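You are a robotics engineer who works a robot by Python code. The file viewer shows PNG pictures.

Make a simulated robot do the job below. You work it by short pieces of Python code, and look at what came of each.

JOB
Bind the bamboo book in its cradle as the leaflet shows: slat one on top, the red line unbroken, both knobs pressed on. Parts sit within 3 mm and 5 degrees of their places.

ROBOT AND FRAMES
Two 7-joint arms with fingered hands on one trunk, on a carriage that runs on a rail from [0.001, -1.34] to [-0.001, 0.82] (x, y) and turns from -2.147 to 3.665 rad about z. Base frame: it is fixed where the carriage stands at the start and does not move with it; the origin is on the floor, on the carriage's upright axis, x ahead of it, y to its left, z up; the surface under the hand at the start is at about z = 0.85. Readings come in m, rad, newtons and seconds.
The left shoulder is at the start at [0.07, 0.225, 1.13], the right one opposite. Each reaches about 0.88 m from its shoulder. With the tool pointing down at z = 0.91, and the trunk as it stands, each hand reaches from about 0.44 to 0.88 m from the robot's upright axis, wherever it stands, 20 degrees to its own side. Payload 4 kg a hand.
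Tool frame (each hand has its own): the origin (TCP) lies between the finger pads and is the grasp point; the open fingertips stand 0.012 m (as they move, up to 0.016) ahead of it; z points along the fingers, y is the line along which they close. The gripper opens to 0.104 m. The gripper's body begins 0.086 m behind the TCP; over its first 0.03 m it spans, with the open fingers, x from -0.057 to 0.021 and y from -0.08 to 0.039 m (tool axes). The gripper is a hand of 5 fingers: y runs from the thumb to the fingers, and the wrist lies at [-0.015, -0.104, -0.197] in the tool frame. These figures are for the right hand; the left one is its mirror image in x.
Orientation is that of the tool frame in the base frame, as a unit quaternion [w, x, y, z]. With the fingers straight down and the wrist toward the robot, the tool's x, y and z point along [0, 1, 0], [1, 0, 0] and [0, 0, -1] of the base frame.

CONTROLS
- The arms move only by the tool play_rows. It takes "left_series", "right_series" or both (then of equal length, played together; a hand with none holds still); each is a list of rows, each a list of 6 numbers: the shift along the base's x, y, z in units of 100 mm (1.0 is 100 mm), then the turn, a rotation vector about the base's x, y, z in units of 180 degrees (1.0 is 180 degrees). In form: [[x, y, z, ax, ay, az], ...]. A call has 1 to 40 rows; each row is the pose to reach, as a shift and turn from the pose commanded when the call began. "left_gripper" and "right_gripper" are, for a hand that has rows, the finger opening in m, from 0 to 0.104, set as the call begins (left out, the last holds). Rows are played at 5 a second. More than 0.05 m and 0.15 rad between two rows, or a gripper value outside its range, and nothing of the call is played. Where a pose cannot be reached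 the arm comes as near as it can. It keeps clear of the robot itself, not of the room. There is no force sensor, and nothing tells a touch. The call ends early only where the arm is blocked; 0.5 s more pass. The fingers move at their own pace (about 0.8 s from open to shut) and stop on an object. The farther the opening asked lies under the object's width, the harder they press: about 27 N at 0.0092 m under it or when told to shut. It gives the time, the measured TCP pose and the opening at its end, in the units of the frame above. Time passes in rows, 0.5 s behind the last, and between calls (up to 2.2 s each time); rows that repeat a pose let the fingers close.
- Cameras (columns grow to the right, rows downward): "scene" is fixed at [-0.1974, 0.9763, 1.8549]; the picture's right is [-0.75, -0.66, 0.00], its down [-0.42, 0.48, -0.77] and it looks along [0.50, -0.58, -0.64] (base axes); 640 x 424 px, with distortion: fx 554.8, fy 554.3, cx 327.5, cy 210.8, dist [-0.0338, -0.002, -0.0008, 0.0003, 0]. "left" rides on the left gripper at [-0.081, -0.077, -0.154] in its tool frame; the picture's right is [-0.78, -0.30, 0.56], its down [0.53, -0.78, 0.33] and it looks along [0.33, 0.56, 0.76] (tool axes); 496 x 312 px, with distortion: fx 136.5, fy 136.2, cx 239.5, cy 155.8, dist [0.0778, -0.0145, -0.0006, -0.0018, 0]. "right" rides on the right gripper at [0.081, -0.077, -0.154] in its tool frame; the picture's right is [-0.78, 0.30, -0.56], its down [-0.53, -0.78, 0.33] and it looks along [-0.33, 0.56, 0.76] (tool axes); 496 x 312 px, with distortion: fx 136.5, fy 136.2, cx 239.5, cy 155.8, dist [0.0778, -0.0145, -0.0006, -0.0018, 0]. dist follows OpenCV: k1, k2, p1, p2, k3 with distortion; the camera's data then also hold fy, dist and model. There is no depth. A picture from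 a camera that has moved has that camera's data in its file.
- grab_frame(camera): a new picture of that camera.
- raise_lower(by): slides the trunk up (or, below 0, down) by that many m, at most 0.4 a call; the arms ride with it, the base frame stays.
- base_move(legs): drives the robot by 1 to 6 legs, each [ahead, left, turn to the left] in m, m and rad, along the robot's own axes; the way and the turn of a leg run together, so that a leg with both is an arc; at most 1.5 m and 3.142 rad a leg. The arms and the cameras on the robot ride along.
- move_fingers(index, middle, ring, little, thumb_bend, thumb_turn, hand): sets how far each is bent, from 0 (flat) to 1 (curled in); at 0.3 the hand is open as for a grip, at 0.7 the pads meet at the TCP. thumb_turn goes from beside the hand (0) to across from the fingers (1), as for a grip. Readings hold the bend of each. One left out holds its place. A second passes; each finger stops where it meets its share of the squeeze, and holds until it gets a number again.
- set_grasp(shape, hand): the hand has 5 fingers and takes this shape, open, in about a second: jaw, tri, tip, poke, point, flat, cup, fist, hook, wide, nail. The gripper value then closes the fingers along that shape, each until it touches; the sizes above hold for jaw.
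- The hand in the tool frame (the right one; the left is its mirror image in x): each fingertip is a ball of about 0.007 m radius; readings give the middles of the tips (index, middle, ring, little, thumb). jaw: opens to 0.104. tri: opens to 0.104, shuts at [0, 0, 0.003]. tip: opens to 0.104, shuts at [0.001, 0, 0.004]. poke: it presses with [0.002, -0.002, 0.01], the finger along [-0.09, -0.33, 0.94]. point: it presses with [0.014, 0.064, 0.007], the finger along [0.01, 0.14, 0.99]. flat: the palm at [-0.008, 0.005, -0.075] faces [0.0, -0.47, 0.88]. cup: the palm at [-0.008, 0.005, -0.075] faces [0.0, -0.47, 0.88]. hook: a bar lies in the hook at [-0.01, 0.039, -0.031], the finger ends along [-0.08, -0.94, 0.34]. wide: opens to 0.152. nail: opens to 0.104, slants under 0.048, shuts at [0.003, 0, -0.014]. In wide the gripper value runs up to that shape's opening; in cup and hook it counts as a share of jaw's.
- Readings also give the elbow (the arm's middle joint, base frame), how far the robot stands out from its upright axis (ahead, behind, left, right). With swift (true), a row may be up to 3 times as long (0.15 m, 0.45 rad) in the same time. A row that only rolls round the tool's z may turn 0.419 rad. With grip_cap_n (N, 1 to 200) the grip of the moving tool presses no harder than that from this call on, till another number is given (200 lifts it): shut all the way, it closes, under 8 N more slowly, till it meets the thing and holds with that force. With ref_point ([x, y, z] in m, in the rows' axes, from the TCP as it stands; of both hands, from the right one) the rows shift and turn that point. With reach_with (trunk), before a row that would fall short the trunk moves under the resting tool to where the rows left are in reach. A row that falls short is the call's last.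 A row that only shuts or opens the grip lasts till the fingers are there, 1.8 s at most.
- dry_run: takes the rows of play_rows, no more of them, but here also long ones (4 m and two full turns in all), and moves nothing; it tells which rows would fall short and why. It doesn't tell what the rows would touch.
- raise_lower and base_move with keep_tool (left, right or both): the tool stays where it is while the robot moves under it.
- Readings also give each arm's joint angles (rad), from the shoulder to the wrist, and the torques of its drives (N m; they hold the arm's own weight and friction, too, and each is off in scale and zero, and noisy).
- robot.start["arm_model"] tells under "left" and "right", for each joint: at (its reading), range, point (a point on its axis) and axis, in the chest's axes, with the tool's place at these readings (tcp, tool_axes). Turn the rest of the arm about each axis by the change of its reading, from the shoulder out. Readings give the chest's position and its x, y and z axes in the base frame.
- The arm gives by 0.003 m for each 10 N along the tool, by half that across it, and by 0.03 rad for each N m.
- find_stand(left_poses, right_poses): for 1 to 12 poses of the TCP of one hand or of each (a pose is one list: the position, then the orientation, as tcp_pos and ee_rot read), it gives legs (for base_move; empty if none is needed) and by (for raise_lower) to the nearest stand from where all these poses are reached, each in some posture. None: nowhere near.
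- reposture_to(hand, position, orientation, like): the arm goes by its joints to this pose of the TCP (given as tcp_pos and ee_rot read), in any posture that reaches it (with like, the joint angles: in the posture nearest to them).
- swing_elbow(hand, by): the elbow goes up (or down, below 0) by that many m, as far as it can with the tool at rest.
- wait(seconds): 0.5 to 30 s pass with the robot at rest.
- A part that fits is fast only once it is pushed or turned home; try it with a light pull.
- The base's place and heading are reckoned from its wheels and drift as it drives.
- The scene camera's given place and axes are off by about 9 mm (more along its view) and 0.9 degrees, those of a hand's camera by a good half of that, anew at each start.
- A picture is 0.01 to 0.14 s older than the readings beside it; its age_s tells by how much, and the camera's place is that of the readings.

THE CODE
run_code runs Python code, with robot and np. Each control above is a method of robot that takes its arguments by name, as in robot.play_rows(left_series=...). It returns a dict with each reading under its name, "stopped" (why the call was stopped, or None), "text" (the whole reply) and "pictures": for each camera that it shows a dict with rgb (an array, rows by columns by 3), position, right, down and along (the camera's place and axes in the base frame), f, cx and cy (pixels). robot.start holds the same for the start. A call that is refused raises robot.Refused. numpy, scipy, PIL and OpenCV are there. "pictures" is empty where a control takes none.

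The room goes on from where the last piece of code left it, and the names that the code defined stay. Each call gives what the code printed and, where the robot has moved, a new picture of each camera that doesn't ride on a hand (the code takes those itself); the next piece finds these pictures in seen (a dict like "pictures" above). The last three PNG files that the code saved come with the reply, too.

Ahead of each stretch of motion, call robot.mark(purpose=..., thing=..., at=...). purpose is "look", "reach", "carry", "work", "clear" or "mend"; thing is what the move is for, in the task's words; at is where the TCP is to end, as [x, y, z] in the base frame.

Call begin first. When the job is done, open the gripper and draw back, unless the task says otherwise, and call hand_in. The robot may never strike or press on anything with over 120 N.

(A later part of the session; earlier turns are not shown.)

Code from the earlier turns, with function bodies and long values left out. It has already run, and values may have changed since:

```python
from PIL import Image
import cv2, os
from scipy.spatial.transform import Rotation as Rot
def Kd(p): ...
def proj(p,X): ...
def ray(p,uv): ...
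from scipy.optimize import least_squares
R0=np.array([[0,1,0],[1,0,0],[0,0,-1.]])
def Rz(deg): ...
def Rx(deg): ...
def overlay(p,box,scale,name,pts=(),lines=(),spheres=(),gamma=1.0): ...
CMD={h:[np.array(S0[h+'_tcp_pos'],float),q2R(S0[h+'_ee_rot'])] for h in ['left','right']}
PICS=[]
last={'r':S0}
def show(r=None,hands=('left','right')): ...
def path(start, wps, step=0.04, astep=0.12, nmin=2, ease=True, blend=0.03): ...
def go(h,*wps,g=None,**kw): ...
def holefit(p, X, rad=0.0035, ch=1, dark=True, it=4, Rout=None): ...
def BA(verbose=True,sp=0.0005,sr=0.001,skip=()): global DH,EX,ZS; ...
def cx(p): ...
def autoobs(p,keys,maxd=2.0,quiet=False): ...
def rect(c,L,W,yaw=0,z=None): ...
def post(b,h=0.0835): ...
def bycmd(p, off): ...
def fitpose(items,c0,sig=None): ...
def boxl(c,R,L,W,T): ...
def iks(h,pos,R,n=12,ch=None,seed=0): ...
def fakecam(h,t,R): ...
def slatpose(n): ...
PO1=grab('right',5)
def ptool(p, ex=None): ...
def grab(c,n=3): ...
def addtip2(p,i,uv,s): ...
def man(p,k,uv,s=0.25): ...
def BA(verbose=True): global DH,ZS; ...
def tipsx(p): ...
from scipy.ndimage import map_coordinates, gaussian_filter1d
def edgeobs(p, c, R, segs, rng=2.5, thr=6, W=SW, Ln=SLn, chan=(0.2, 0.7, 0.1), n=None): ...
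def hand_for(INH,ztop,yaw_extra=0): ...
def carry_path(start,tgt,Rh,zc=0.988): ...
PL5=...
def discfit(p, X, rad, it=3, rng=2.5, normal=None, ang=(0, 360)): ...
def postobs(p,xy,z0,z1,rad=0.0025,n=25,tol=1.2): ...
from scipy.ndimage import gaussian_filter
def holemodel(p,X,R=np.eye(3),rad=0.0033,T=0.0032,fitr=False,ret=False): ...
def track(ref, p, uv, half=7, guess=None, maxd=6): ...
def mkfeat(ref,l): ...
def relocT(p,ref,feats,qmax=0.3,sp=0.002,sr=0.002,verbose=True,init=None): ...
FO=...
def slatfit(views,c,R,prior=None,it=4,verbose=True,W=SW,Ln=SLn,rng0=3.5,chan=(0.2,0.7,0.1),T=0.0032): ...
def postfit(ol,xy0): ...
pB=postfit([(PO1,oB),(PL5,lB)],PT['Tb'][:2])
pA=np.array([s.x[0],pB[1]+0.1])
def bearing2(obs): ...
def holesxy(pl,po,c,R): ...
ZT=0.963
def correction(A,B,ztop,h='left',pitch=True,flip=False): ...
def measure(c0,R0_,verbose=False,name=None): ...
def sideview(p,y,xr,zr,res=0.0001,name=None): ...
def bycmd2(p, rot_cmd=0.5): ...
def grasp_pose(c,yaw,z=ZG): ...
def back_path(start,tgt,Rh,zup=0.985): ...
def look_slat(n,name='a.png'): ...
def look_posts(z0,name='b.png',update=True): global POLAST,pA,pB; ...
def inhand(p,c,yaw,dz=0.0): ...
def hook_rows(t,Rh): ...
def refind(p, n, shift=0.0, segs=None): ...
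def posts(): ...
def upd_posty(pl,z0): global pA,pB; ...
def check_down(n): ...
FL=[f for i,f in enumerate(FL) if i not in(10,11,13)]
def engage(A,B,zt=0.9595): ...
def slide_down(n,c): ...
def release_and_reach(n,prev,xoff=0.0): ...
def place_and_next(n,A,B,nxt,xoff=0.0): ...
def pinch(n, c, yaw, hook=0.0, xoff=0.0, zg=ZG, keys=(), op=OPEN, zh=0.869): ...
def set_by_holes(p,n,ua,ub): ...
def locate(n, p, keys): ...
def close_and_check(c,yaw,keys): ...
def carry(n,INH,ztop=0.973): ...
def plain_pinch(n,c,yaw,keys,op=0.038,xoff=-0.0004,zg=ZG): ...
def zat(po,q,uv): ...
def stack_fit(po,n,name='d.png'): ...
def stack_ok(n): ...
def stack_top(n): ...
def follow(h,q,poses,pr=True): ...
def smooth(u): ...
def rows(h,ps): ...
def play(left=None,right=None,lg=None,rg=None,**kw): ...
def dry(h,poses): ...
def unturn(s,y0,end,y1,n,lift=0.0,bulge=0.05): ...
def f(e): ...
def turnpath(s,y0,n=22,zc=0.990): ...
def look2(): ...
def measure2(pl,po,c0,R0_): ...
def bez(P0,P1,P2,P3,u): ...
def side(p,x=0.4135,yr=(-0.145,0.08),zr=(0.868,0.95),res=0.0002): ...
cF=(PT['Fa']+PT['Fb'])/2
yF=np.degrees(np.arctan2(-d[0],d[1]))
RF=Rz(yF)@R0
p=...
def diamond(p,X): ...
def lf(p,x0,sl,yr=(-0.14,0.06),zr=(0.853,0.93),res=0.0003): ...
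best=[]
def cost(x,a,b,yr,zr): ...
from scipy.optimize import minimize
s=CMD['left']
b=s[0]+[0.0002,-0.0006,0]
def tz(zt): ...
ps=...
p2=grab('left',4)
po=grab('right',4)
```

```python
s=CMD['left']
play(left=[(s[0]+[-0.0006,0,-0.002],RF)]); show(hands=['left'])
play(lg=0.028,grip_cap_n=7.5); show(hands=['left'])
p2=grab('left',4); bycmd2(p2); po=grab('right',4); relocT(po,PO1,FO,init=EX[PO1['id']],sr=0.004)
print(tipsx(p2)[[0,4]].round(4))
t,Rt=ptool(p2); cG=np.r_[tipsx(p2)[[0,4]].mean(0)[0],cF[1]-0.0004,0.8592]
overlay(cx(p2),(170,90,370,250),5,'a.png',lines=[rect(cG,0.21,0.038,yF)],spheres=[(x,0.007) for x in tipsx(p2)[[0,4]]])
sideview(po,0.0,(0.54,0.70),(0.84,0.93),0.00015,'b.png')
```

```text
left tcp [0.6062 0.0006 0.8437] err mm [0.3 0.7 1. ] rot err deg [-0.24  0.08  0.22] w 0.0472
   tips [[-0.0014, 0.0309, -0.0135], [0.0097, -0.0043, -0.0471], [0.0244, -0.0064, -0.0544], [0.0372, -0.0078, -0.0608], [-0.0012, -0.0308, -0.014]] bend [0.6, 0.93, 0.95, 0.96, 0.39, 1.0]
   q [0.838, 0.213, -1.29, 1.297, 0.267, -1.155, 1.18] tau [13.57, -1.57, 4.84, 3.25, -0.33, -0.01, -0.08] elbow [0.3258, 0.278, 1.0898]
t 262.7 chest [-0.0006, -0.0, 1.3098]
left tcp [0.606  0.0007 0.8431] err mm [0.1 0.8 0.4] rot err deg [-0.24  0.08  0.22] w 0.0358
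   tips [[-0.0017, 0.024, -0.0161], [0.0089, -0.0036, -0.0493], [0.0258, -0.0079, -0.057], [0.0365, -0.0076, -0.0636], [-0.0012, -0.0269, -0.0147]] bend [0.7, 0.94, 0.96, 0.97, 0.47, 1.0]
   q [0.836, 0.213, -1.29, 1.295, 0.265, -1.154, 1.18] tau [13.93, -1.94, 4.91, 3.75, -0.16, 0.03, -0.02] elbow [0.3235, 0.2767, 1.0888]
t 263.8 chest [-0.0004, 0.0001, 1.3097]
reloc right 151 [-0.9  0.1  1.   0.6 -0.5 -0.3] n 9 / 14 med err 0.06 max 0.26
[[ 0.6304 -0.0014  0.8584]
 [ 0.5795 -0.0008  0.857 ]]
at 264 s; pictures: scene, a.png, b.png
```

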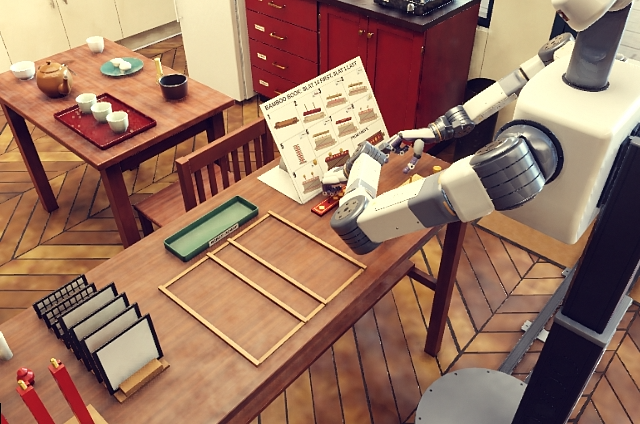

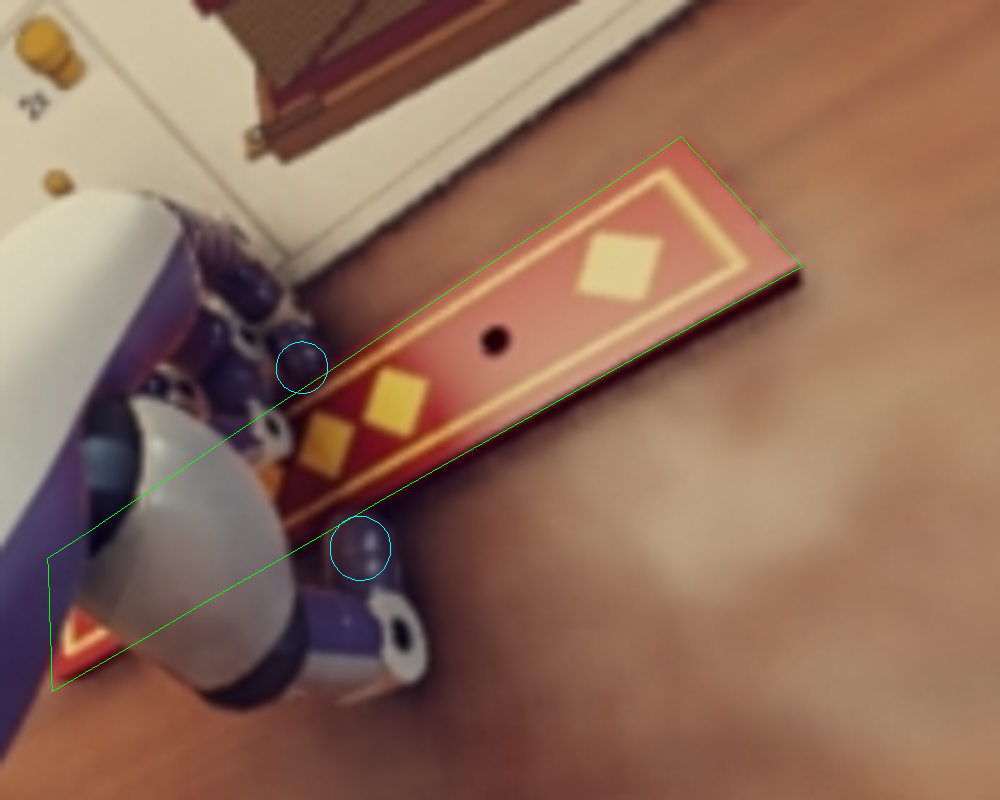

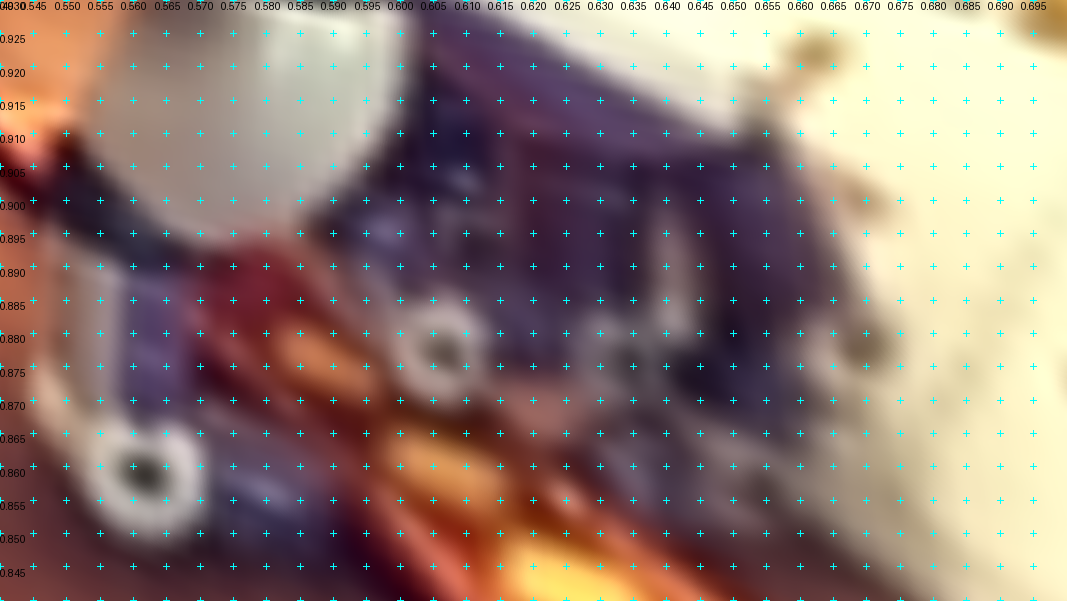

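```python
s=CMD['left']
robot.mark(purpose='carry',thing='front cover onto the posts',at=[0.431,-0.033,0.928])
play(left=[(s[0]+[0,0,0.006],RF),(s[0]+[-0.001,0,0.014],RF),(s[0]+[-0.002,0,0.022],RF)]); show(hands=['left'])
p3=grab('left',4); bycmd2(p3); po=grab('right',4); relocT(po,PO1,FO,init=EX[PO1['id']],sr=0.004)
t,Rt=ptool(p2); IF=(Rt.T@(cG-t),Rt.T@Rz(yF)); print((IF[0]*1000).round(1))
t,Rt=ptool(p3); cc=t+Rt@IF[0]; RR=Rt@IF[1]
overlay(cx(p3),(170,90,370,250),5,'a.png',lines=boxl(cc,RR,0.21,0.038,0.006)[:1],spheres=[(x,0.007) for x in tipsx(p3)[[0,4]]])
overlay(cx(po),(160,90,270,190),9,'b.png',lines=boxl(cc,RR,0.21,0.038,0.006)[:1])
```

```text
left tcp [0.6055 0.0012 0.8623] err mm [ 1.6  1.3 -2.4] rot err deg [-0.08  0.24  0.22] w 0.0334
   tips [[-0.0018, 0.0241, -0.0132], [0.0084, -0.0031, -0.058], [0.0253, -0.0061, -0.0644], [0.0367, -0.0071, -0.0699], [-0.0017, -0.0255, -0.0152]] bend [0.7, 1.0, 1.0, 1.0, 0.49, 1.0]
   q [0.864, 0.232, -1.295, 1.354, 0.295, -1.204, 1.185] tau [16.33, -1.86, 6.49, 3.86, -0.47, 0.16, -0.02] elbow [0.3297, 0.2869, 1.0973]
t 264.9 chest [-0.0003, 0.0001, 1.3101]
reloc right 153 [ 0.2 -1.   1.5  0.4 -0.9 -0.3] n 9 / 14 med err 0.05 max 1.19
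[ -1.3  -1.4 -16.9]
at 265 s; pictures: scene, a.png, b.png
```

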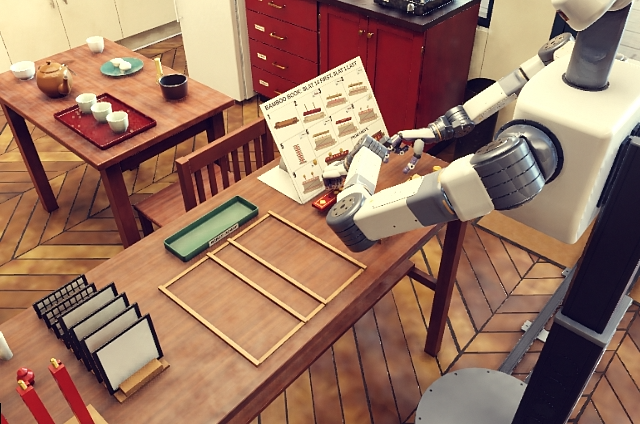

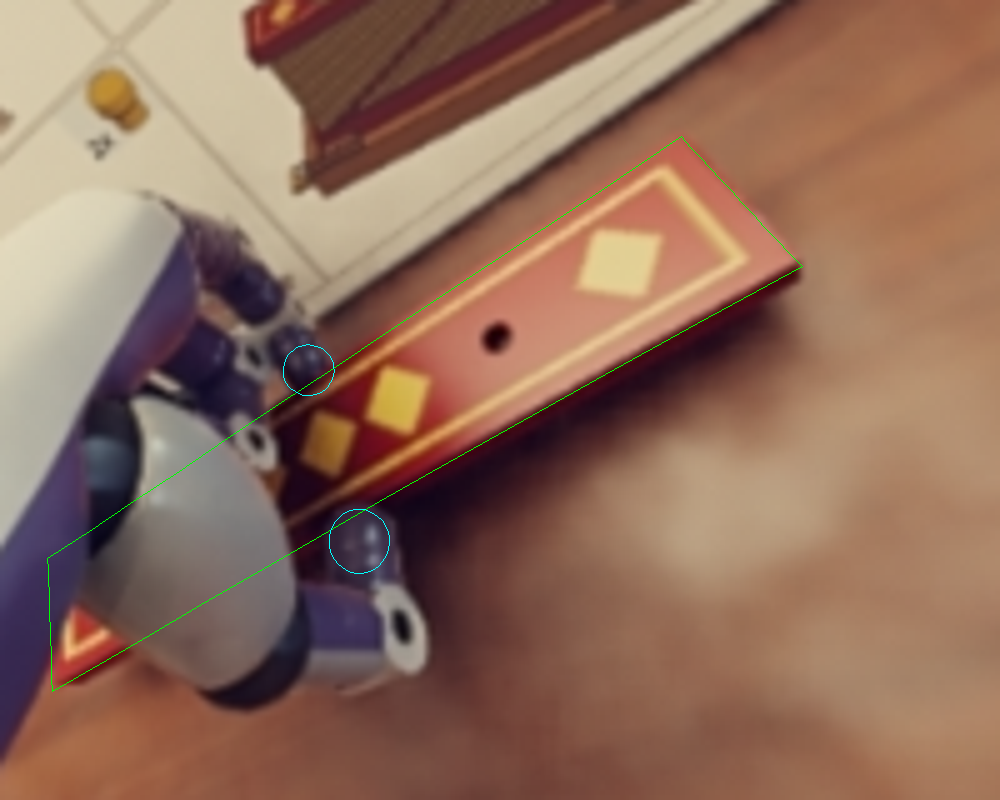

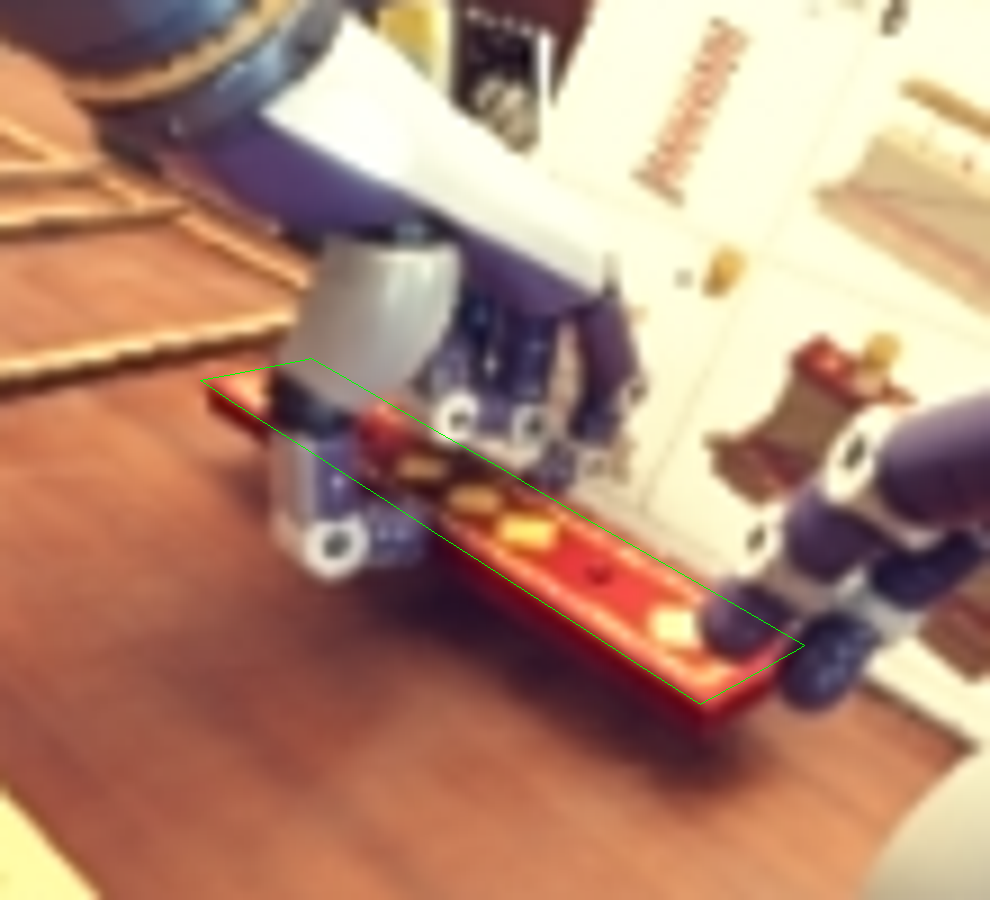

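```python
IF=(np.array([-0.0013,-0.0006,-0.0162]),R0.T@Rz(0.2))
pc,py=posts(); RhF=Rz(py-0.2)@R0
hov=np.r_[pc[:2],0.9765]-RhF@IF[0]-np.array([0.0007,0.0004,-0.0005]); s=CMD['left']; print(hov)
P0=s[0]; P3=hov+[0,0,0.010]; n=11; v=np.ones(n); v[0]=0.45; v[1]=0.8; v[-1]=0.5; v[-2]=0.8; us=np.cumsum(v)/v.sum()
ps=[(bez(P0,P0+[-0.012,0.008,0.10],P3+[0.09,0.035,0.012],P3,u),RhF) for u in us]+[(hov+[0,0,0.004],RhF),(hov,RhF)]
print(np.array([q_[0] for q_ in ps]).round(3))
r=dry('left',ps+[(hov-[0,0,0.033],RhF)])
FL=[f_ for f_ in FL if not (0.59<f_[1][0]<0.64)]; FO=[f_ for f_ in FO if not (0.59<f_[1][0]<0.64)]
if 'every row' in r['text']:
    play(left=ps); show(hands=['left'])
    pl=grab('left',4); po=grab('right',4); print(relocT(pl,PL5,FL)); print(relocT(po,PO1,FO,init=EX[PO1['id']]))
    t,Rt=ptool(pl); cc=t+Rt@IF[0]; RR=Rt@IF[1]; print(((t-pl['cmd'])*1000).round(1))
    PL_=[np.array([[*q_,stack_top(1)],[*q_,ZT]]) for q_ in(pA,pB)]
    overlay(cx(pl),(190,100,360,240),6,'a.png',lines=boxl(cc,RR,0.21,0.038,0.006)[:1]+PL_[1:])
    overlay(cx(po),(50,75,200,230),6,'b.png',lines=boxl(cc,RR,0.21,0.038,0.006)[:1]+PL_)
```

```text
[ 0.42941371 -0.0327028   0.9608    ]
[[ 0.602  0.001  0.878]
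 [ 0.596  0.002  0.9  ]
 [ 0.586  0.003  0.922]
 [ 0.572  0.003  0.94 ]
 [ 0.556  0.001  0.954]
 [ 0.536 -0.002  0.964]
 [ 0.515 -0.006  0.97 ]
 [ 0.491 -0.012  0.974]
 [ 0.465 -0.02   0.974]
 [ 0.443 -0.027  0.972]
 [ 0.429 -0.033  0.971]
 [ 0.429 -0.033  0.965]
 [ 0.429 -0.033  0.961]]
every row is in reach
left fingertips at the last pose, as now bent (base frame): [[0.454, -0.034, 0.941], [0.427, -0.023, 0.985], [0.424, -0.007, 0.992], [0.423, 0.004, 0.997], [0.405, -0.034, 0.942]]
left tcp [ 0.4306 -0.0334  0.9614] err mm [ 1.2 -0.7  0.6] rot err deg [-0.08  0.24  0.04] w 0.0333
   tips [[-0.0018, 0.0241, -0.0132], [0.0096, -0.0016, -0.0596], [0.0248, -0.004, -0.0661], [0.0368, -0.0057, -0.0697], [-0.0017, -0.0255, -0.0152]] bend [0.7, 1.0, 1.0, 1.0, 0.49, 1.0]
   q [0.801, 0.26, -1.351, 2.019, 0.216, -1.792, 1.403] tau [11.62, -1.94, 5.52, 4.19, -0.64, 0.09, -0.02] elbow [0.3141, 0.2915, 1.0794]
t 267.9 chest [-0.0004, 0.0001, 1.3101]
reloc left 154 [ 3.6  0.2 -2.1 -0.  -0.9  0.4] n 8 / 10 med err 0.07 max 0.83
[np.float64(0.24), np.float64(0.2), np.float64(0.34), np.float64(0.13), np.float64(0.25), np.float64(0.07), np.float64(0.12), np.float64(0.13), np.float64(0.15), np.float64(0.65)]
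reloc right 155 [ 0.6  0.6  1.2  1.  -1.1 -0. ] n 10 / 12 med err 0.05 max 2.37
[np.float64(0.08), np.float64(0.35), np.float64(0.06), np.float64(0.02), np.float64(0.03), np.float64(0.01), np.float64(0.14), np.float64(0.2), np.float64(0.11), np.float64(0.28), np.float64(0.22), np.float64(0.32)]
[ 2.1  0.3 -0.4]
at 268 s; pictures: scene, a.png, b.png
```

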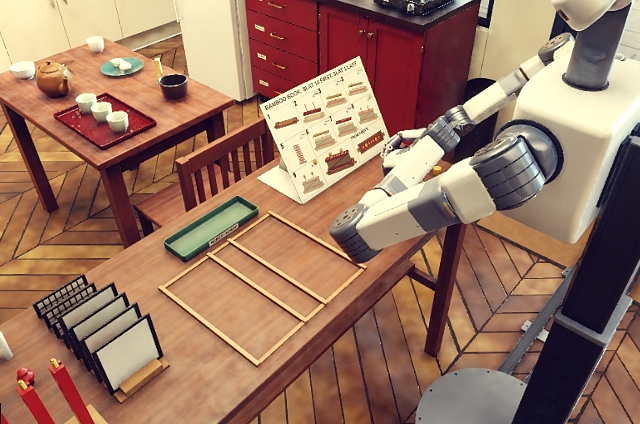

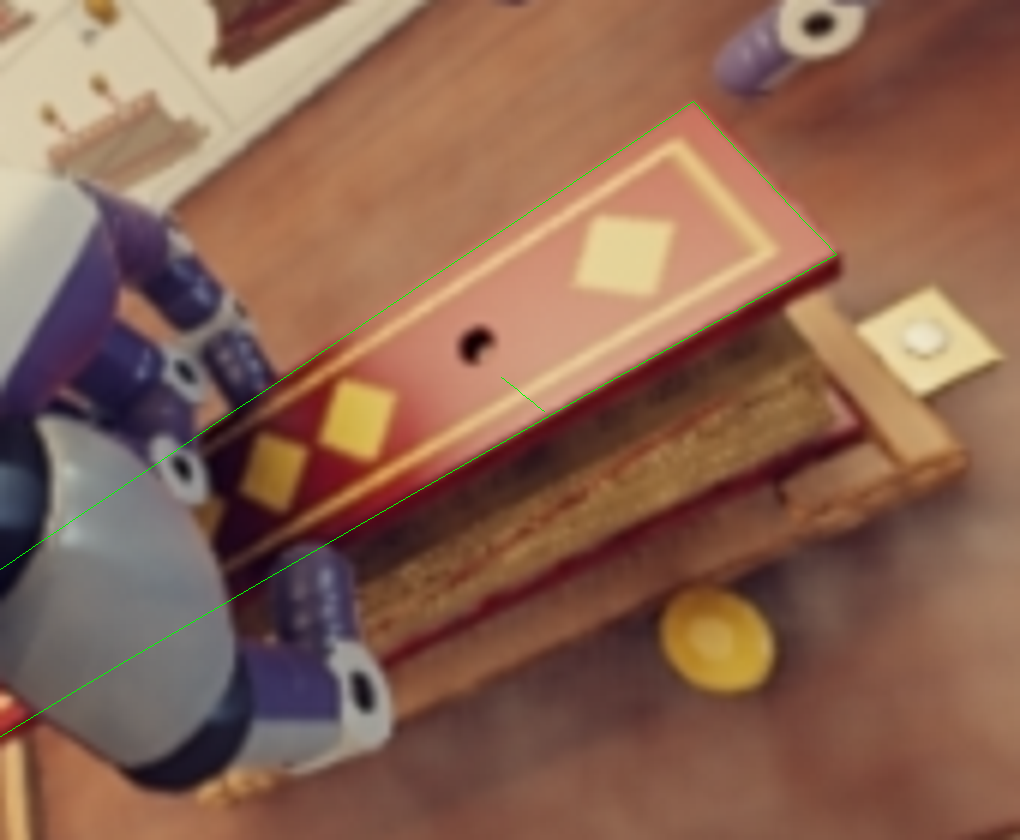

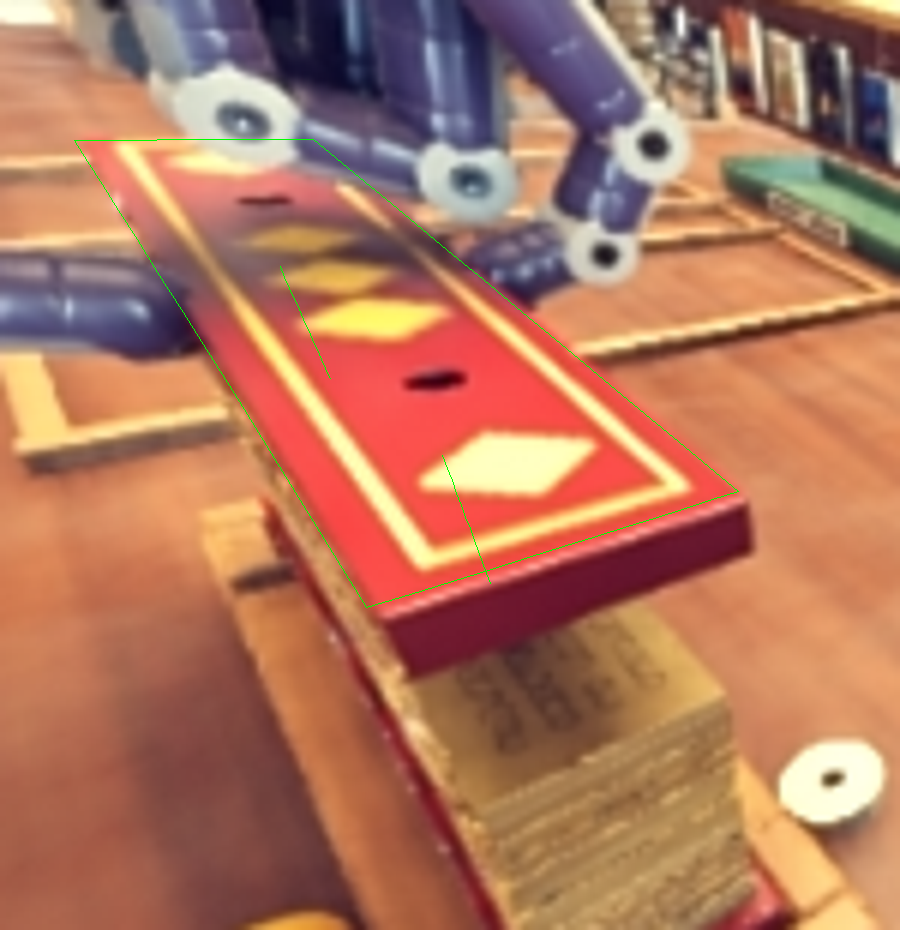

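```python
def blob(p,c,R,y,half=0.0112,ch=1,dark=False,shape='d'):
    g=np.arange(-half,half+1e-9,0.0002); X,Y=np.meshgrid(g,g); off=np.zeros(2)
    for it in range(3):
        Pw=np.stack([X+off[0],Y+y+off[1],0*X],-1)@R.T+c; uv=proj(cx(p),Pw)
        V=map_coordinates(p['rgb'][...,ch].astype(float),[uv[...,1],uv[...,0]],order=1)
        m=(np.abs(X)+np.abs(Y))/0.0095 if shape=='d' else np.hypot(X,Y)/0.0035
        ring=(m>(1.22 if shape=='d' else 1.7))&(m<(1.45 if shape=='d' else 2.3))&(np.abs(X)<0.0105); A=np.stack([np.ones(ring.sum()),X[ring],Y[ring]],1)
        co=np.linalg.lstsq(A,V[ring],rcond=None)[0]; bg=co[0]+co[1]*X+co[2]*Y
        core=m<0.55; A=np.stack([np.ones(core.sum()),X[core],Y[core]],1); co=np.linalg.lstsq(A,V[core],rcond=None)[0]; fg=co[0]+(co[1]*X+co[2]*Y)*(shape=='d')
        w=np.clip(((V-bg)/(fg-bg)-0.25)*2,0,1)*(m<(1.25 if shape=='d' else 1.7))
        off=off+[(w*X).sum()/w.sum(),(w*Y).sum()/w.sum()]
    return proj(cx(p),R@np.array([off[0],y+off[1],0])+c),off
def coverfit(pl,po,c,R,holes=True,verbose=True,yd=(0.0802,0.0225)):
    for it in range(3):
        ob=[]
        for p_,ys in[(pl,(-yd[0],-yd[1],0)),(po,(-yd[0],-yd[1]))]:
            for y in ys: ob.append((p_,np.array([0,y,0]),blob(p_,c,R,y)[0],0.15 if y else 0.3))
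        if holes:
            for y in(0.05,-0.05): ob.append((po,np.array([0,y,0]),holefit(po,c+R@[0,y,0],ch=0),0.1))
        ob=[o_ for o_ in ob if o_[2] is not None]; Cx={id(pl):cx(pl),id(po):cx(po)}
        def f(x):
            Rr=Rot.from_rotvec(x[3:]).as_matrix()@R
            return np.r_[np.concatenate([(proj(Cx[id(p_)],Rr@X+c+x[:3])-u)/sg for p_,X,u,sg in ob]),x[4]/0.001]
        s_=least_squares(f,np.zeros(6),x_scale=1e-3,loss='soft_l1'); c=c+s_.x[:3]; R=Rot.from_rotvec(s_.x[3:]).as_matrix()@R
    A=c+R@[0,0.05,0]; B=c+R@[0,-0.05,0]
    if verbose: print([(p_['cam'][0],round(X[1],3),(proj(Cx[id(p_)],R@X+c)-u).round(2).tolist()) for p_,X,u,sg in ob])
    print('dA',((A[:2]-pA)*1000).round(2),'dB',((B[:2]-pB)*1000).round(2),'z',A[2].round(4),B[2].round(4))
    return A,B,c,R
# the diamonds' places on the cover, from the picture of it lying on the table
for y in(-0.0802,-0.0225,0): print(y,(blob(p,cF+[0.0002,-0.0005,0],Rz(yF),y)[1]*1000).round(2))
print('hole',(blob(p,cF+[0.0002,-0.0005,0],Rz(yF),-0.05,ch=0,shape='c')[1]*1000).round(2))
A_,B_,c,R=coverfit(pl,po,cc,RR)
ul=holemodel(pl,B_,R,rad=0.0035,T=0.006); xy,zs=bearing2([(pl,ul),(po,holefit(po,B_,ch=0))]); print('B by bearings',((xy-pB)*1000).round(2),zs)
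```

```text
-0.0802 [0.23 0.06]
-0.0225 [0.11 0.66]
0 [0.13 0.1 ]
hole [0.02 0.02]
[('l', np.float64(-0.08), [-0.43, 0.0]), ('l', np.float64(-0.022), [0.37, -0.13]), ('l', np.int64(0), [0.33, 0.14]), ('r', np.float64(-0.08), [-0.01, -0.25]), ('r', np.float64(-0.022), [0.54, 0.56]), ('r', np.float64(0.05), [-0.01, -0.09]), ('r', np.float64(-0.05), [-0.1, 0.05])]
dA [ 2.31 -0.73] dB [ 2.33 -0.73] z 0.9756 0.9759
B by bearings [ 2.36 -1.05] [np.float64(0.9745536590204411), np.float64(0.9761185529122549)]
at 268 s; pictures: none, as the robot has not moved
```

```python
A_,B_,c,R=coverfit(pl,po,c,R,yd=(0.080,0.022))
tg=correction(A_+[0,-0.0001,0],B_+[0,-0.0001,0],0.9722)
play(left=[(tg[0]+[0,0,0.002],tg[1]),tg]); show(hands=['left'])
pl=grab('left',4); po=grab('right',4); relocT(pl,PL5,FL); relocT(po,PO1,FO,init=EX[PO1['id']])
A_,B_,c,R=coverfit(pl,po,np.r_[pc[:2],0.9722],Rz(py),yd=(0.080,0.022))
ul=holemodel(pl,B_,R,rad=0.0035,T=0.006); xy,zs=bearing2([(pl,ul),(po,holefit(po,B_,ch=0))]); print('B by bearings',((xy-pB)*1000).round(2),zs)
a=overlay(cx(pl),(230,115,335,195),6,None,lines=boxl(c,R,0.21,0.038,0.006)[:1]); b=overlay(cx(po),(55,90,185,200),5,None,lines=boxl(c,R,0.21,0.038,0.006)[:1],pts=[A_,B_])
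I=Image.new('RGB',(a.width+b.width,max(a.height,b.height))); I.paste(a,(0,0)); I.paste(b,(a.width,0)); I.save('c.png')
```

```text
[('l', np.float64(-0.08), [-0.39, -0.05]), ('l', np.float64(-0.022), [0.18, -0.03]), ('l', np.int64(0), [0.45, 0.04]), ('r', np.float64(-0.08), [-0.05, -0.3]), ('r', np.float64(-0.022), [0.4, 0.43]), ('r', np.float64(0.05), [-0.01, -0.11]), ('r', np.float64(-0.05), [-0.06, 0.08])]
dA [ 2.29 -0.98] dB [ 2.31 -0.98] z 0.9757 0.976
left tcp [ 0.4286 -0.0317  0.9573] err mm [ 1.5 -0.1  0.1] rot err deg [-0.37  0.16  0.05] w 0.0333
   tips [[-0.0018, 0.0241, -0.0132], [0.0096, -0.0016, -0.0596], [0.0248, -0.004, -0.0661], [0.0368, -0.0057, -0.0697], [-0.0017, -0.0255, -0.0152]] bend [0.7, 1.0, 1.0, 1.0, 0.49, 1.0]
   q [0.806, 0.269, -1.368, 2.026, 0.218, -1.789, 1.421] tau [11.7, -1.84, 5.6, 4.68, -0.62, 0.02, 0.02] elbow [0.3161, 0.2956, 1.0821]
t 268.7 chest [-0.0004, 0.0001, 1.3095]
reloc left 156 [ 5.1  1.5 -4.   0.  -1.2 -0.1] n 9 / 10 med err 0.1 max 0.81
reloc right 157 [-0.2  0.5  0.7  0.9 -0.6 -0.3] n 10 / 12 med err 0.04 max 0.67
[('l', np.float64(-0.08), [-0.38, -0.07]), ('l', np.float64(-0.022), [0.17, -0.01]), ('l', np.int64(0), [0.49, 0.08]), ('r', np.float64(-0.08), [-0.03, -0.2]), ('r', np.float64(-0.022), [0.44, 0.53]), ('r', np.float64(0.05), [-0.0, -0.12]), ('r', np.float64(-0.05), [-0.07, 0.06])]
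dA [-1.1  -0.44] dB [-1.11 -0.44] z 0.9723 0.9728
B by bearings [-1.06 -0.56] [np.float64(0.972170747860754), np.float64(0.9729175960178558)]
at 269 s; pictures: scene, c.png
```

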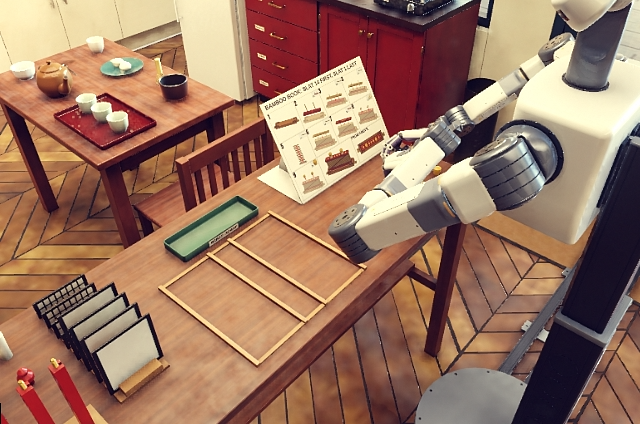

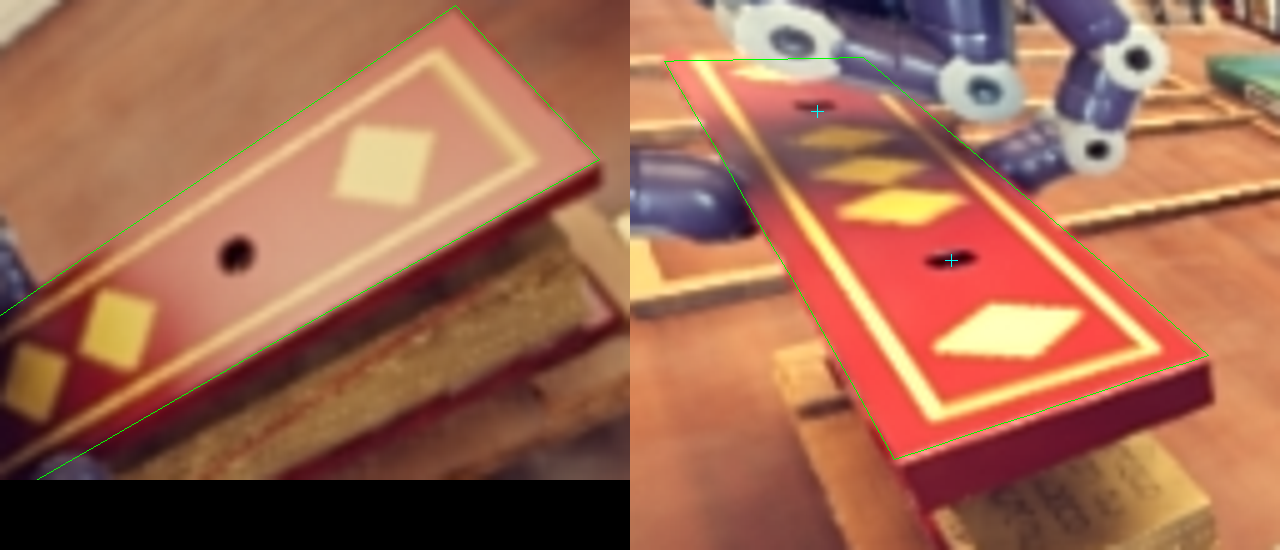

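```python
def holeq(p,X,R,rad=0.0035,ch=0):
    pc_=cx(p); uv0=proj(pc_,X); J=np.array([proj(pc_,X+R@[1e-4,0,0])-uv0,proj(pc_,X+R@[0,1e-4,0])-uv0]).T/1e-4; Ji=np.linalg.inv(J)
    a,b=np.ceil(np.abs(J).sum(1)*rad*0.75+[2,2.5]).astype(int); u0,v0=np.round(uv0).astype(int); S=5
    G=p['rgb'][v0-b:v0+b+1,u0-a:u0+a+1,ch].astype(float)
    V,U=np.meshgrid(v0-b+(np.arange((2*b+1)*S)-2)/S,u0-a+(np.arange((2*a+1)*S)-2)/S,indexing='ij'); Vp,Up=np.mgrid[-b:b+1,-a:a+1]
    def f(x):
        D=np.stack([U-x[0],V-x[1]],-1)@Ji.T; d=np.linalg.norm(D,axis=-1); gn=np.linalg.norm((D/(d[...,None]+1e-9))@Ji,axis=-1)+1e-9
        m=gaussian_filter(np.clip((rad-d)/gn*S+0.5,0,1),0.55*S,mode='nearest')[2::S,2::S].ravel()
        A=np.stack([m,np.ones(m.size),Up.ravel(),Vp.ravel(),Vp.ravel()**2,(Up*Vp).ravel()],1); co=np.linalg.lstsq(A,G.ravel(),rcond=None)[0]
        return A@co-G.ravel() if co[0]<0 else G.ravel()-G.mean()
    x0=min([uv0+[i,j] for i in(-1,0,1) for j in(-1.5,-1,-0.5,0,0.5,1)],key=lambda x:(f(x)**2).sum())
    return least_squares(f,x0,jac=lambda x:np.stack([(f(x+h)-f(x-h))/0.06 for h in np.eye(2)*0.03],1)).x
ua=holeq(po,A_+[0,0,0.0015],R); ub=holeq(po,B_,R); print(ua,proj(cx(po),A_),ub,proj(cx(po),B_))
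xy,zs=bearing2([(pl,ul),(po,ub)]); B_=np.r_[xy,zs[1]]
c0,d=ray(cx(po),ua); d=d[0]; w=B_-c0; A_=c0+d*(w@d+np.sqrt((w@d)**2-w@w+0.01))
print('dA',((A_[:2]-pA)*1000).round(2),'dB',((B_[:2]-pB)*1000).round(2),A_[2].round(4),B_[2].round(4))
# the posts as this very picture shows them
o=postobs(po,pB,0.940,0.944); print(len(o))
```

```text
[ 91.43515527 110.86171373] [ 92.01315438 111.80264357] [118.8077704  141.48392416] [118.74894118 141.53142796]
dA [-1.24 -0.57] dB [-1.07 -0.57] 0.9735 0.9729
25
at 269 s; pictures: none, as the robot has not moved
```

```python
tg=correction(A_,B_,0.9715); e=correction(A_,B_,0.9625)
play(left=[tg,(tg[0]-[0,0,0.001],tg[1]),(tg[0]-[0,0,0.0045],tg[1]),e]); show(hands=['left'])
pl=grab('left',4); po=grab('right',4); relocT(pl,PL5,FL); relocT(po,PO1,FO,init=EX[PO1['id']])
A,B,c,R=coverfit(pl,po,np.r_[pc[:2],0.963],Rz(py),holes=False,yd=(0.080,0.022))
a=overlay(cx(pl),(230,115,335,195),6,None,lines=boxl(c,R,0.21,0.038,0.006)[:1]); b=overlay(cx(po),(55,90,195,215),5,None,lines=boxl(c,R,0.21,0.038,0.006)[:1])
I=Image.new('RGB',(a.width+b.width,max(a.height,b.height))); I.paste(a,(0,0)); I.paste(b,(a.width,0)); I.save('c.png')
```

```text
left tcp [ 0.43   -0.0318  0.945 ] err mm [ 1.7 -0.7 -1.5] rot err deg [0.03 0.24 0.14] w 0.0333
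   tips [[-0.0018, 0.0241, -0.0132], [0.0096, -0.0016, -0.0596], [0.0248, -0.004, -0.0661], [0.0368, -0.0057, -0.0697], [-0.0017, -0.0255, -0.0152]] bend [0.7, 1.0, 1.0, 1.0, 0.49, 1.0]
   q [0.791, 0.274, -1.379, 2.005, 0.199, -1.759, 1.422] tau [11.73, -1.73, 5.55, 4.41, -0.75, 0.07, 0.05] elbow [0.3068, 0.298, 1.0777]
t 269.9 chest [-0.0003, 0.0001, 1.3095]
reloc left 158 [ 1.5  2.9 -0.7  0.7  1.6  0.3] n 5 / 10 med err 0.07 max 0.48
reloc right 159 [-0.5  0.4  0.5  1.  -0.6 -0.2] n 11 / 12 med err 0.03 max 0.55
[('l', np.float64(-0.08), [-0.92, -1.05]), ('l', np.float64(-0.022), [-0.29, -0.45]), ('l', np.int64(0), [0.05, -0.19]), ('r', np.float64(-0.08), [-0.09, 0.25]), ('r', np.float64(-0.022), [-0.15, 1.01])]
dA [-0.84  0.16] dB [-0.02  0.16] z 0.9604 0.9609
at 270 s; pictures: scene, c.png
```

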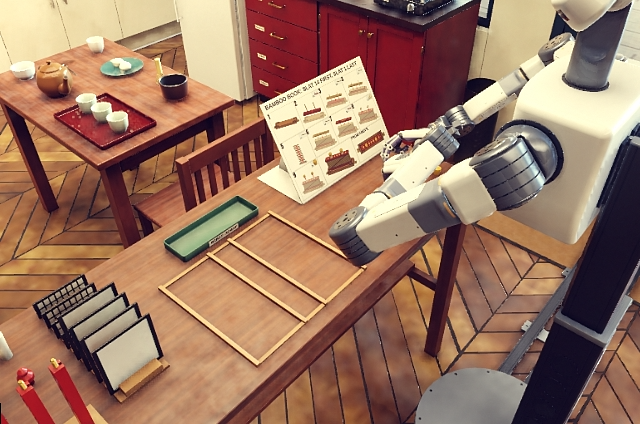

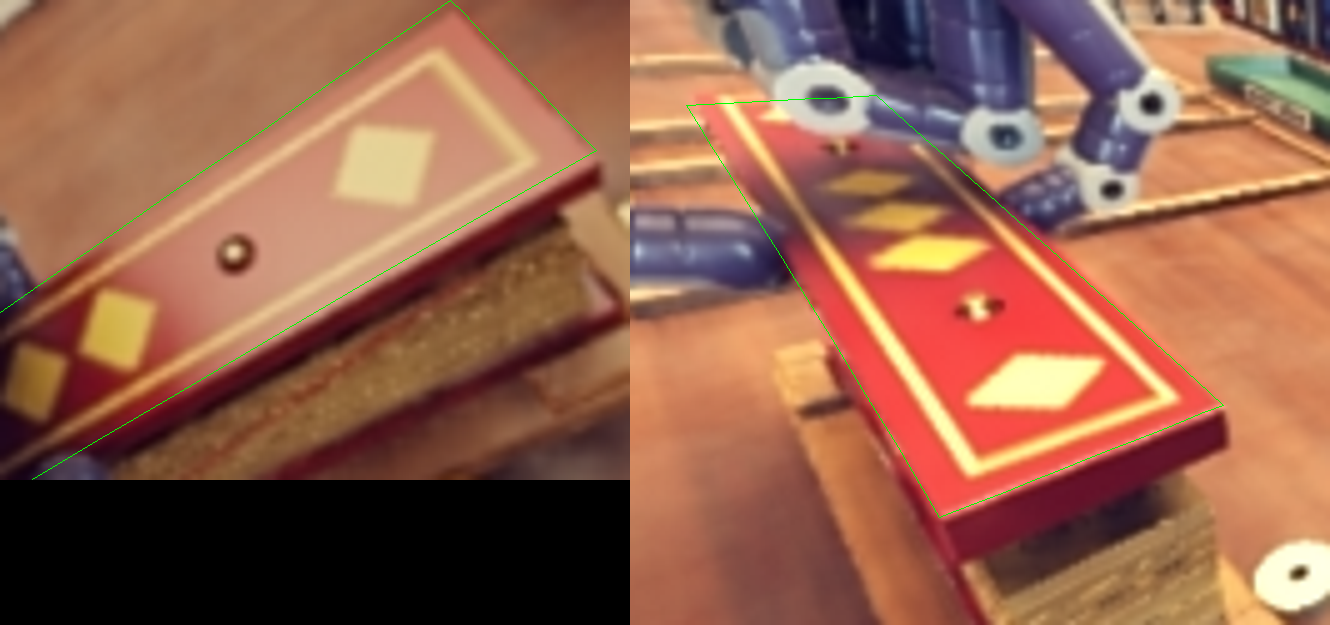

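```python
s=CMD['left']
go('left',(s[0]+[0.0004,0,-0.0182],s[1]),step=0.008); show(hands=['left'])
pl=grab('left',4); po=grab('right',4); bycmd2(pl); relocT(po,PO1,FO,init=EX[PO1['id']])
ZC=0.943
a=overlay(cx(pl),(230,115,335,195),6,None); b=overlay(cx(po),(55,105,205,235),5,None,lines=[rect(np.r_[pc[:2],ZC],0.21,0.038,py)])
I=Image.new('RGB',(a.width+b.width,max(a.height,b.height))); I.paste(a,(0,0)); I.paste(b,(a.width,0)); I.save('c.png')
qr=np.array(last['r']['right_joint angles']); ql=np.array(last['r']['left_joint angles'])
from scipy.spatial.transform import Slerp
def lerp(a,b,n=6):
    sl=Slerp([0,1],Rot.from_matrix([a[1],b[1]])); return [(a[0]+(np.array(b[0])-a[0])*u,sl(u).as_matrix()) for u in np.linspace(0,1,n)[1:]]
for yw in(0,-30):
    print('right, yaw',yw); Rw=Rz(yw)@R0
    way=[tuple(CMD['right']),(np.array([0.393,-0.2405,0.8425]),Rw),(np.array([0.40,-0.24,0.95]),Rw),(np.array([0.4296,-0.0836,0.96]),Rw),(np.array([0.3831,-0.0829,0.855]),Rz(-90)@R0),(np.array([0.4294,0.0164,0.97]),Rw),(np.array([0.4603,-0.2835,0.855]),Rw)]
    q=qr
    for a_,b_ in zip(way,way[1:]):
        o=follow('right',q,lerp(a_,b_),pr=False); q=o[-1][0]; print(b_[0],q.round(2),'err',round(max(x[1] for x in o),2),'margin',round(min(x[2] for x in o),2))
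```

```text
left tcp [ 0.4289 -0.0301  0.9301] err mm [0.2 1.  1.8] rot err deg [-0.14  0.08  0.14] w 0.0335
   tips [[-0.0018, 0.0241, -0.0132], [0.0096, -0.0016, -0.0596], [0.0248, -0.004, -0.0661], [0.0368, -0.0057, -0.0697], [-0.0017, -0.0255, -0.0152]] bend [0.7, 1.0, 1.0, 1.0, 0.49, 1.0]
   q [0.77, 0.281, -1.395, 1.981, 0.175, -1.719, 1.428] tau [10.29, -0.91, 4.84, 3.05, -0.51, -0.18, -0.05] elbow [0.3038, 0.2992, 1.0745]
t 270.9 chest [-0.0007, -0.0008, 1.3103]
reloc right 161 [ 0.3  0.7  0.1  1.  -0.6  0.1] n 10 / 12 med err 0.06 max 0.4
right, yaw 0
[ 0.393  -0.2405  0.8425] [-0.31  0.52 -0.14  2.14 -2.86  1.1  -2.75] err 2.56 margin 0.0
[ 0.4  -0.24  0.95] [ 0.59  1.21 -1.17  2.39 -2.81  1.22 -1.83] err 2.14 margin 0.0
[ 0.4296 -0.0836  0.96  ] [ 1.45  0.59 -2.    2.24 -2.63  1.42 -1.24] err 0.0 margin 0.06
[ 0.3831 -0.0829  0.855 ] [ 1.36  0.11 -2.16  1.71 -1.79  1.65  0.16] err 0.0 margin 0.33
[0.4294 0.0164 0.97  ] [ 1.59  0.2  -2.06  2.08 -2.42  1.42 -1.04] err 0.0 margin 0.35
[ 0.4603 -0.2835  0.855 ] [ 0.28  1.05 -0.88  2.   -2.84  0.95 -2.08] err 0.26 margin 0.0
right, yaw -30
[ 0.393  -0.2405  0.8425] [ 1.45  0.19 -2.57  2.25  0.67 -1.73 -3.  ] err 15.32 margin 0.0
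[ 0.4  -0.24  0.95] [ 1.83  0.09 -2.57  2.51  0.87 -1.62 -3.  ] err 13.4 margin 0.0
[ 0.4296 -0.0836  0.96  ] [ 2.13 -0.34 -2.57  2.28  1.07 -1.07 -3.  ] err 10.26 margin 0.0
[ 0.3831 -0.0829  0.855 ] [ 1.4   0.08 -2.21  1.71  1.39 -1.6  -2.97] err 4.79 margin 0.0
[0.4294 0.0164 0.97  ] [ 2.15 -0.4  -2.57  2.15  1.04 -0.92 -3.  ] err 6.86 margin 0.0
[ 0.4603 -0.2835  0.855 ] [ 1.47  0.31 -2.57  2.15  0.57 -1.67 -3.  ] err 18.39 margin 0.0
at 271 s; pictures: scene, c.png
```

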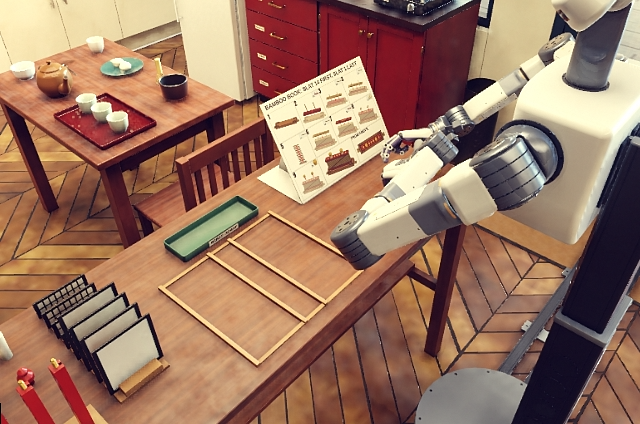

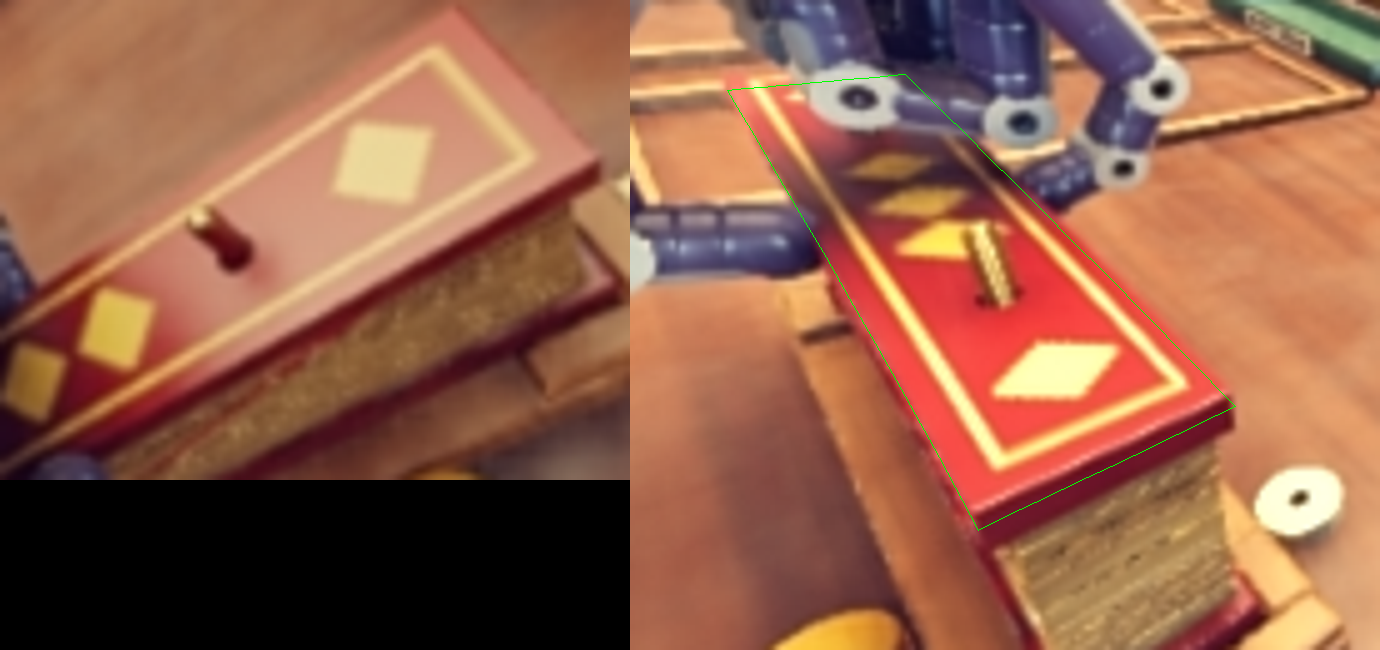

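```python
def dr(h,ps):
    tx=robot.dry_run(**{h+'_series':rows(h,ps)})['text']; return tx.split('\n')[0][:260]
for yw in(0,-20,-40,-60,-90):
    Rw=Rz(yw)@R0; print('yaw',yw,[ (q_.round(2).tolist(),round(m_,2)) for q_,m_ in iks('right',[0.393,-0.2405,0.8425],Rw,n=14)])
    w2=np.array([0.393,-0.2405,0.8425])
    ps=path(CMD['right'],[(np.array([0.47,-0.25,0.95]),Rx(8)@Rz(5+yw*0.4)@R0),(w2+[0,0,0.05],Rw),(w2,Rw)],step=0.03,blend=0.02)
    ps+=[(w2+[0,0,0.11],Rw),(np.array([0.4296,-0.0836,0.96]),Rw),(np.array([0.4296,-0.0836,0.93]),Rw)]
    print(len(ps),dr('right',ps))
```

```text
yaw 0 [([0.04, 0.98, -0.8, 2.16, 0.08, -1.06, 1.14], np.float64(0.36))]
16 right hand would fall short: row 10, 11, 12, 13, 14 (row 10: joint 5 at its end (1 is at the shoulder); short by 0.016 m and 0.035 rad; another posture of the arm reaches the last pose; with reach_with the robot looks for a place from which the rows are in rea
yaw -20 [([-0.28, 0.42, -0.29, 2.16, -0.17, -1.3, 0.84], np.float64(0.36))]
17 right hand would fall short: row 13, 14, 16, 17 (row 13: joint 3, 5 at its end (1 is at the shoulder); short by 0.023 m and 0.017 rad; the last pose is in reach with the trunk moved by -0.1 m; with reach_with the robot looks for a place from which the rows are
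yaw -40 [([-0.26, 0.16, -0.24, 2.12, -0.44, -1.45, 0.96], np.float64(0.4)), ([1.19, 0.8, -2.14, 2.12, -2.79, 1.53, -0.71], np.float64(0.07)), ([-0.28, 0.06, -0.17, 2.12, 2.66, 1.4, -2.28], np.float64(0.2))]
19 right hand would fall short: row 18, 19 (row 18: the arm would meet the other arm; short by 0.059 m and 0.0 rad; the last pose is in reach with the trunk moved by -0.1 m; with reach_with the robot looks for a place from which the rows are in reach)
yaw -60 [([-0.2, 0.01, -0.22, 2.04, -0.65, -1.61, 1.16], np.float64(0.4)), ([1.25, 0.69, -2.16, 2.04, -2.51, 1.63, -0.4], np.float64(0.35)), ([-0.21, -0.06, -0.18, 2.04, 2.45, 1.56, -2.04], np.float64(0.34)), ([0.77, 0.8, -1.58, 2.04, 0.36, -1.82, 2.39], np.float64(0.19))]
22 right hand would fall short: row 21, 22 (row 21: the arm would meet the other arm; short by 0.087 m and 0.0 rad; the last pose is in reach with the trunk moved by -0.1 m; with reach_with the robot looks for a place from which the rows are in reach)
yaw -90 [([-0.07, -0.18, -0.14, 1.89, -0.86, -1.83, 1.46], np.float64(0.18)), ([1.3, 0.59, -2.13, 1.89, -2.12, 1.65, -0.04], np.float64(0.36)), ([0.96, 0.69, -1.7, 1.89, 0.78, -1.89, 2.91], np.float64(0.09))]
26 right hand would fall short: row 25, 26 (row 25: the arm would meet the other arm; short by 0.067 m and 0.0 rad; the last pose is in reach with the trunk moved by -0.05 m; with reach_with the robot looks for a place from which the rows are in reach)
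at 271 s; pictures: scene
```

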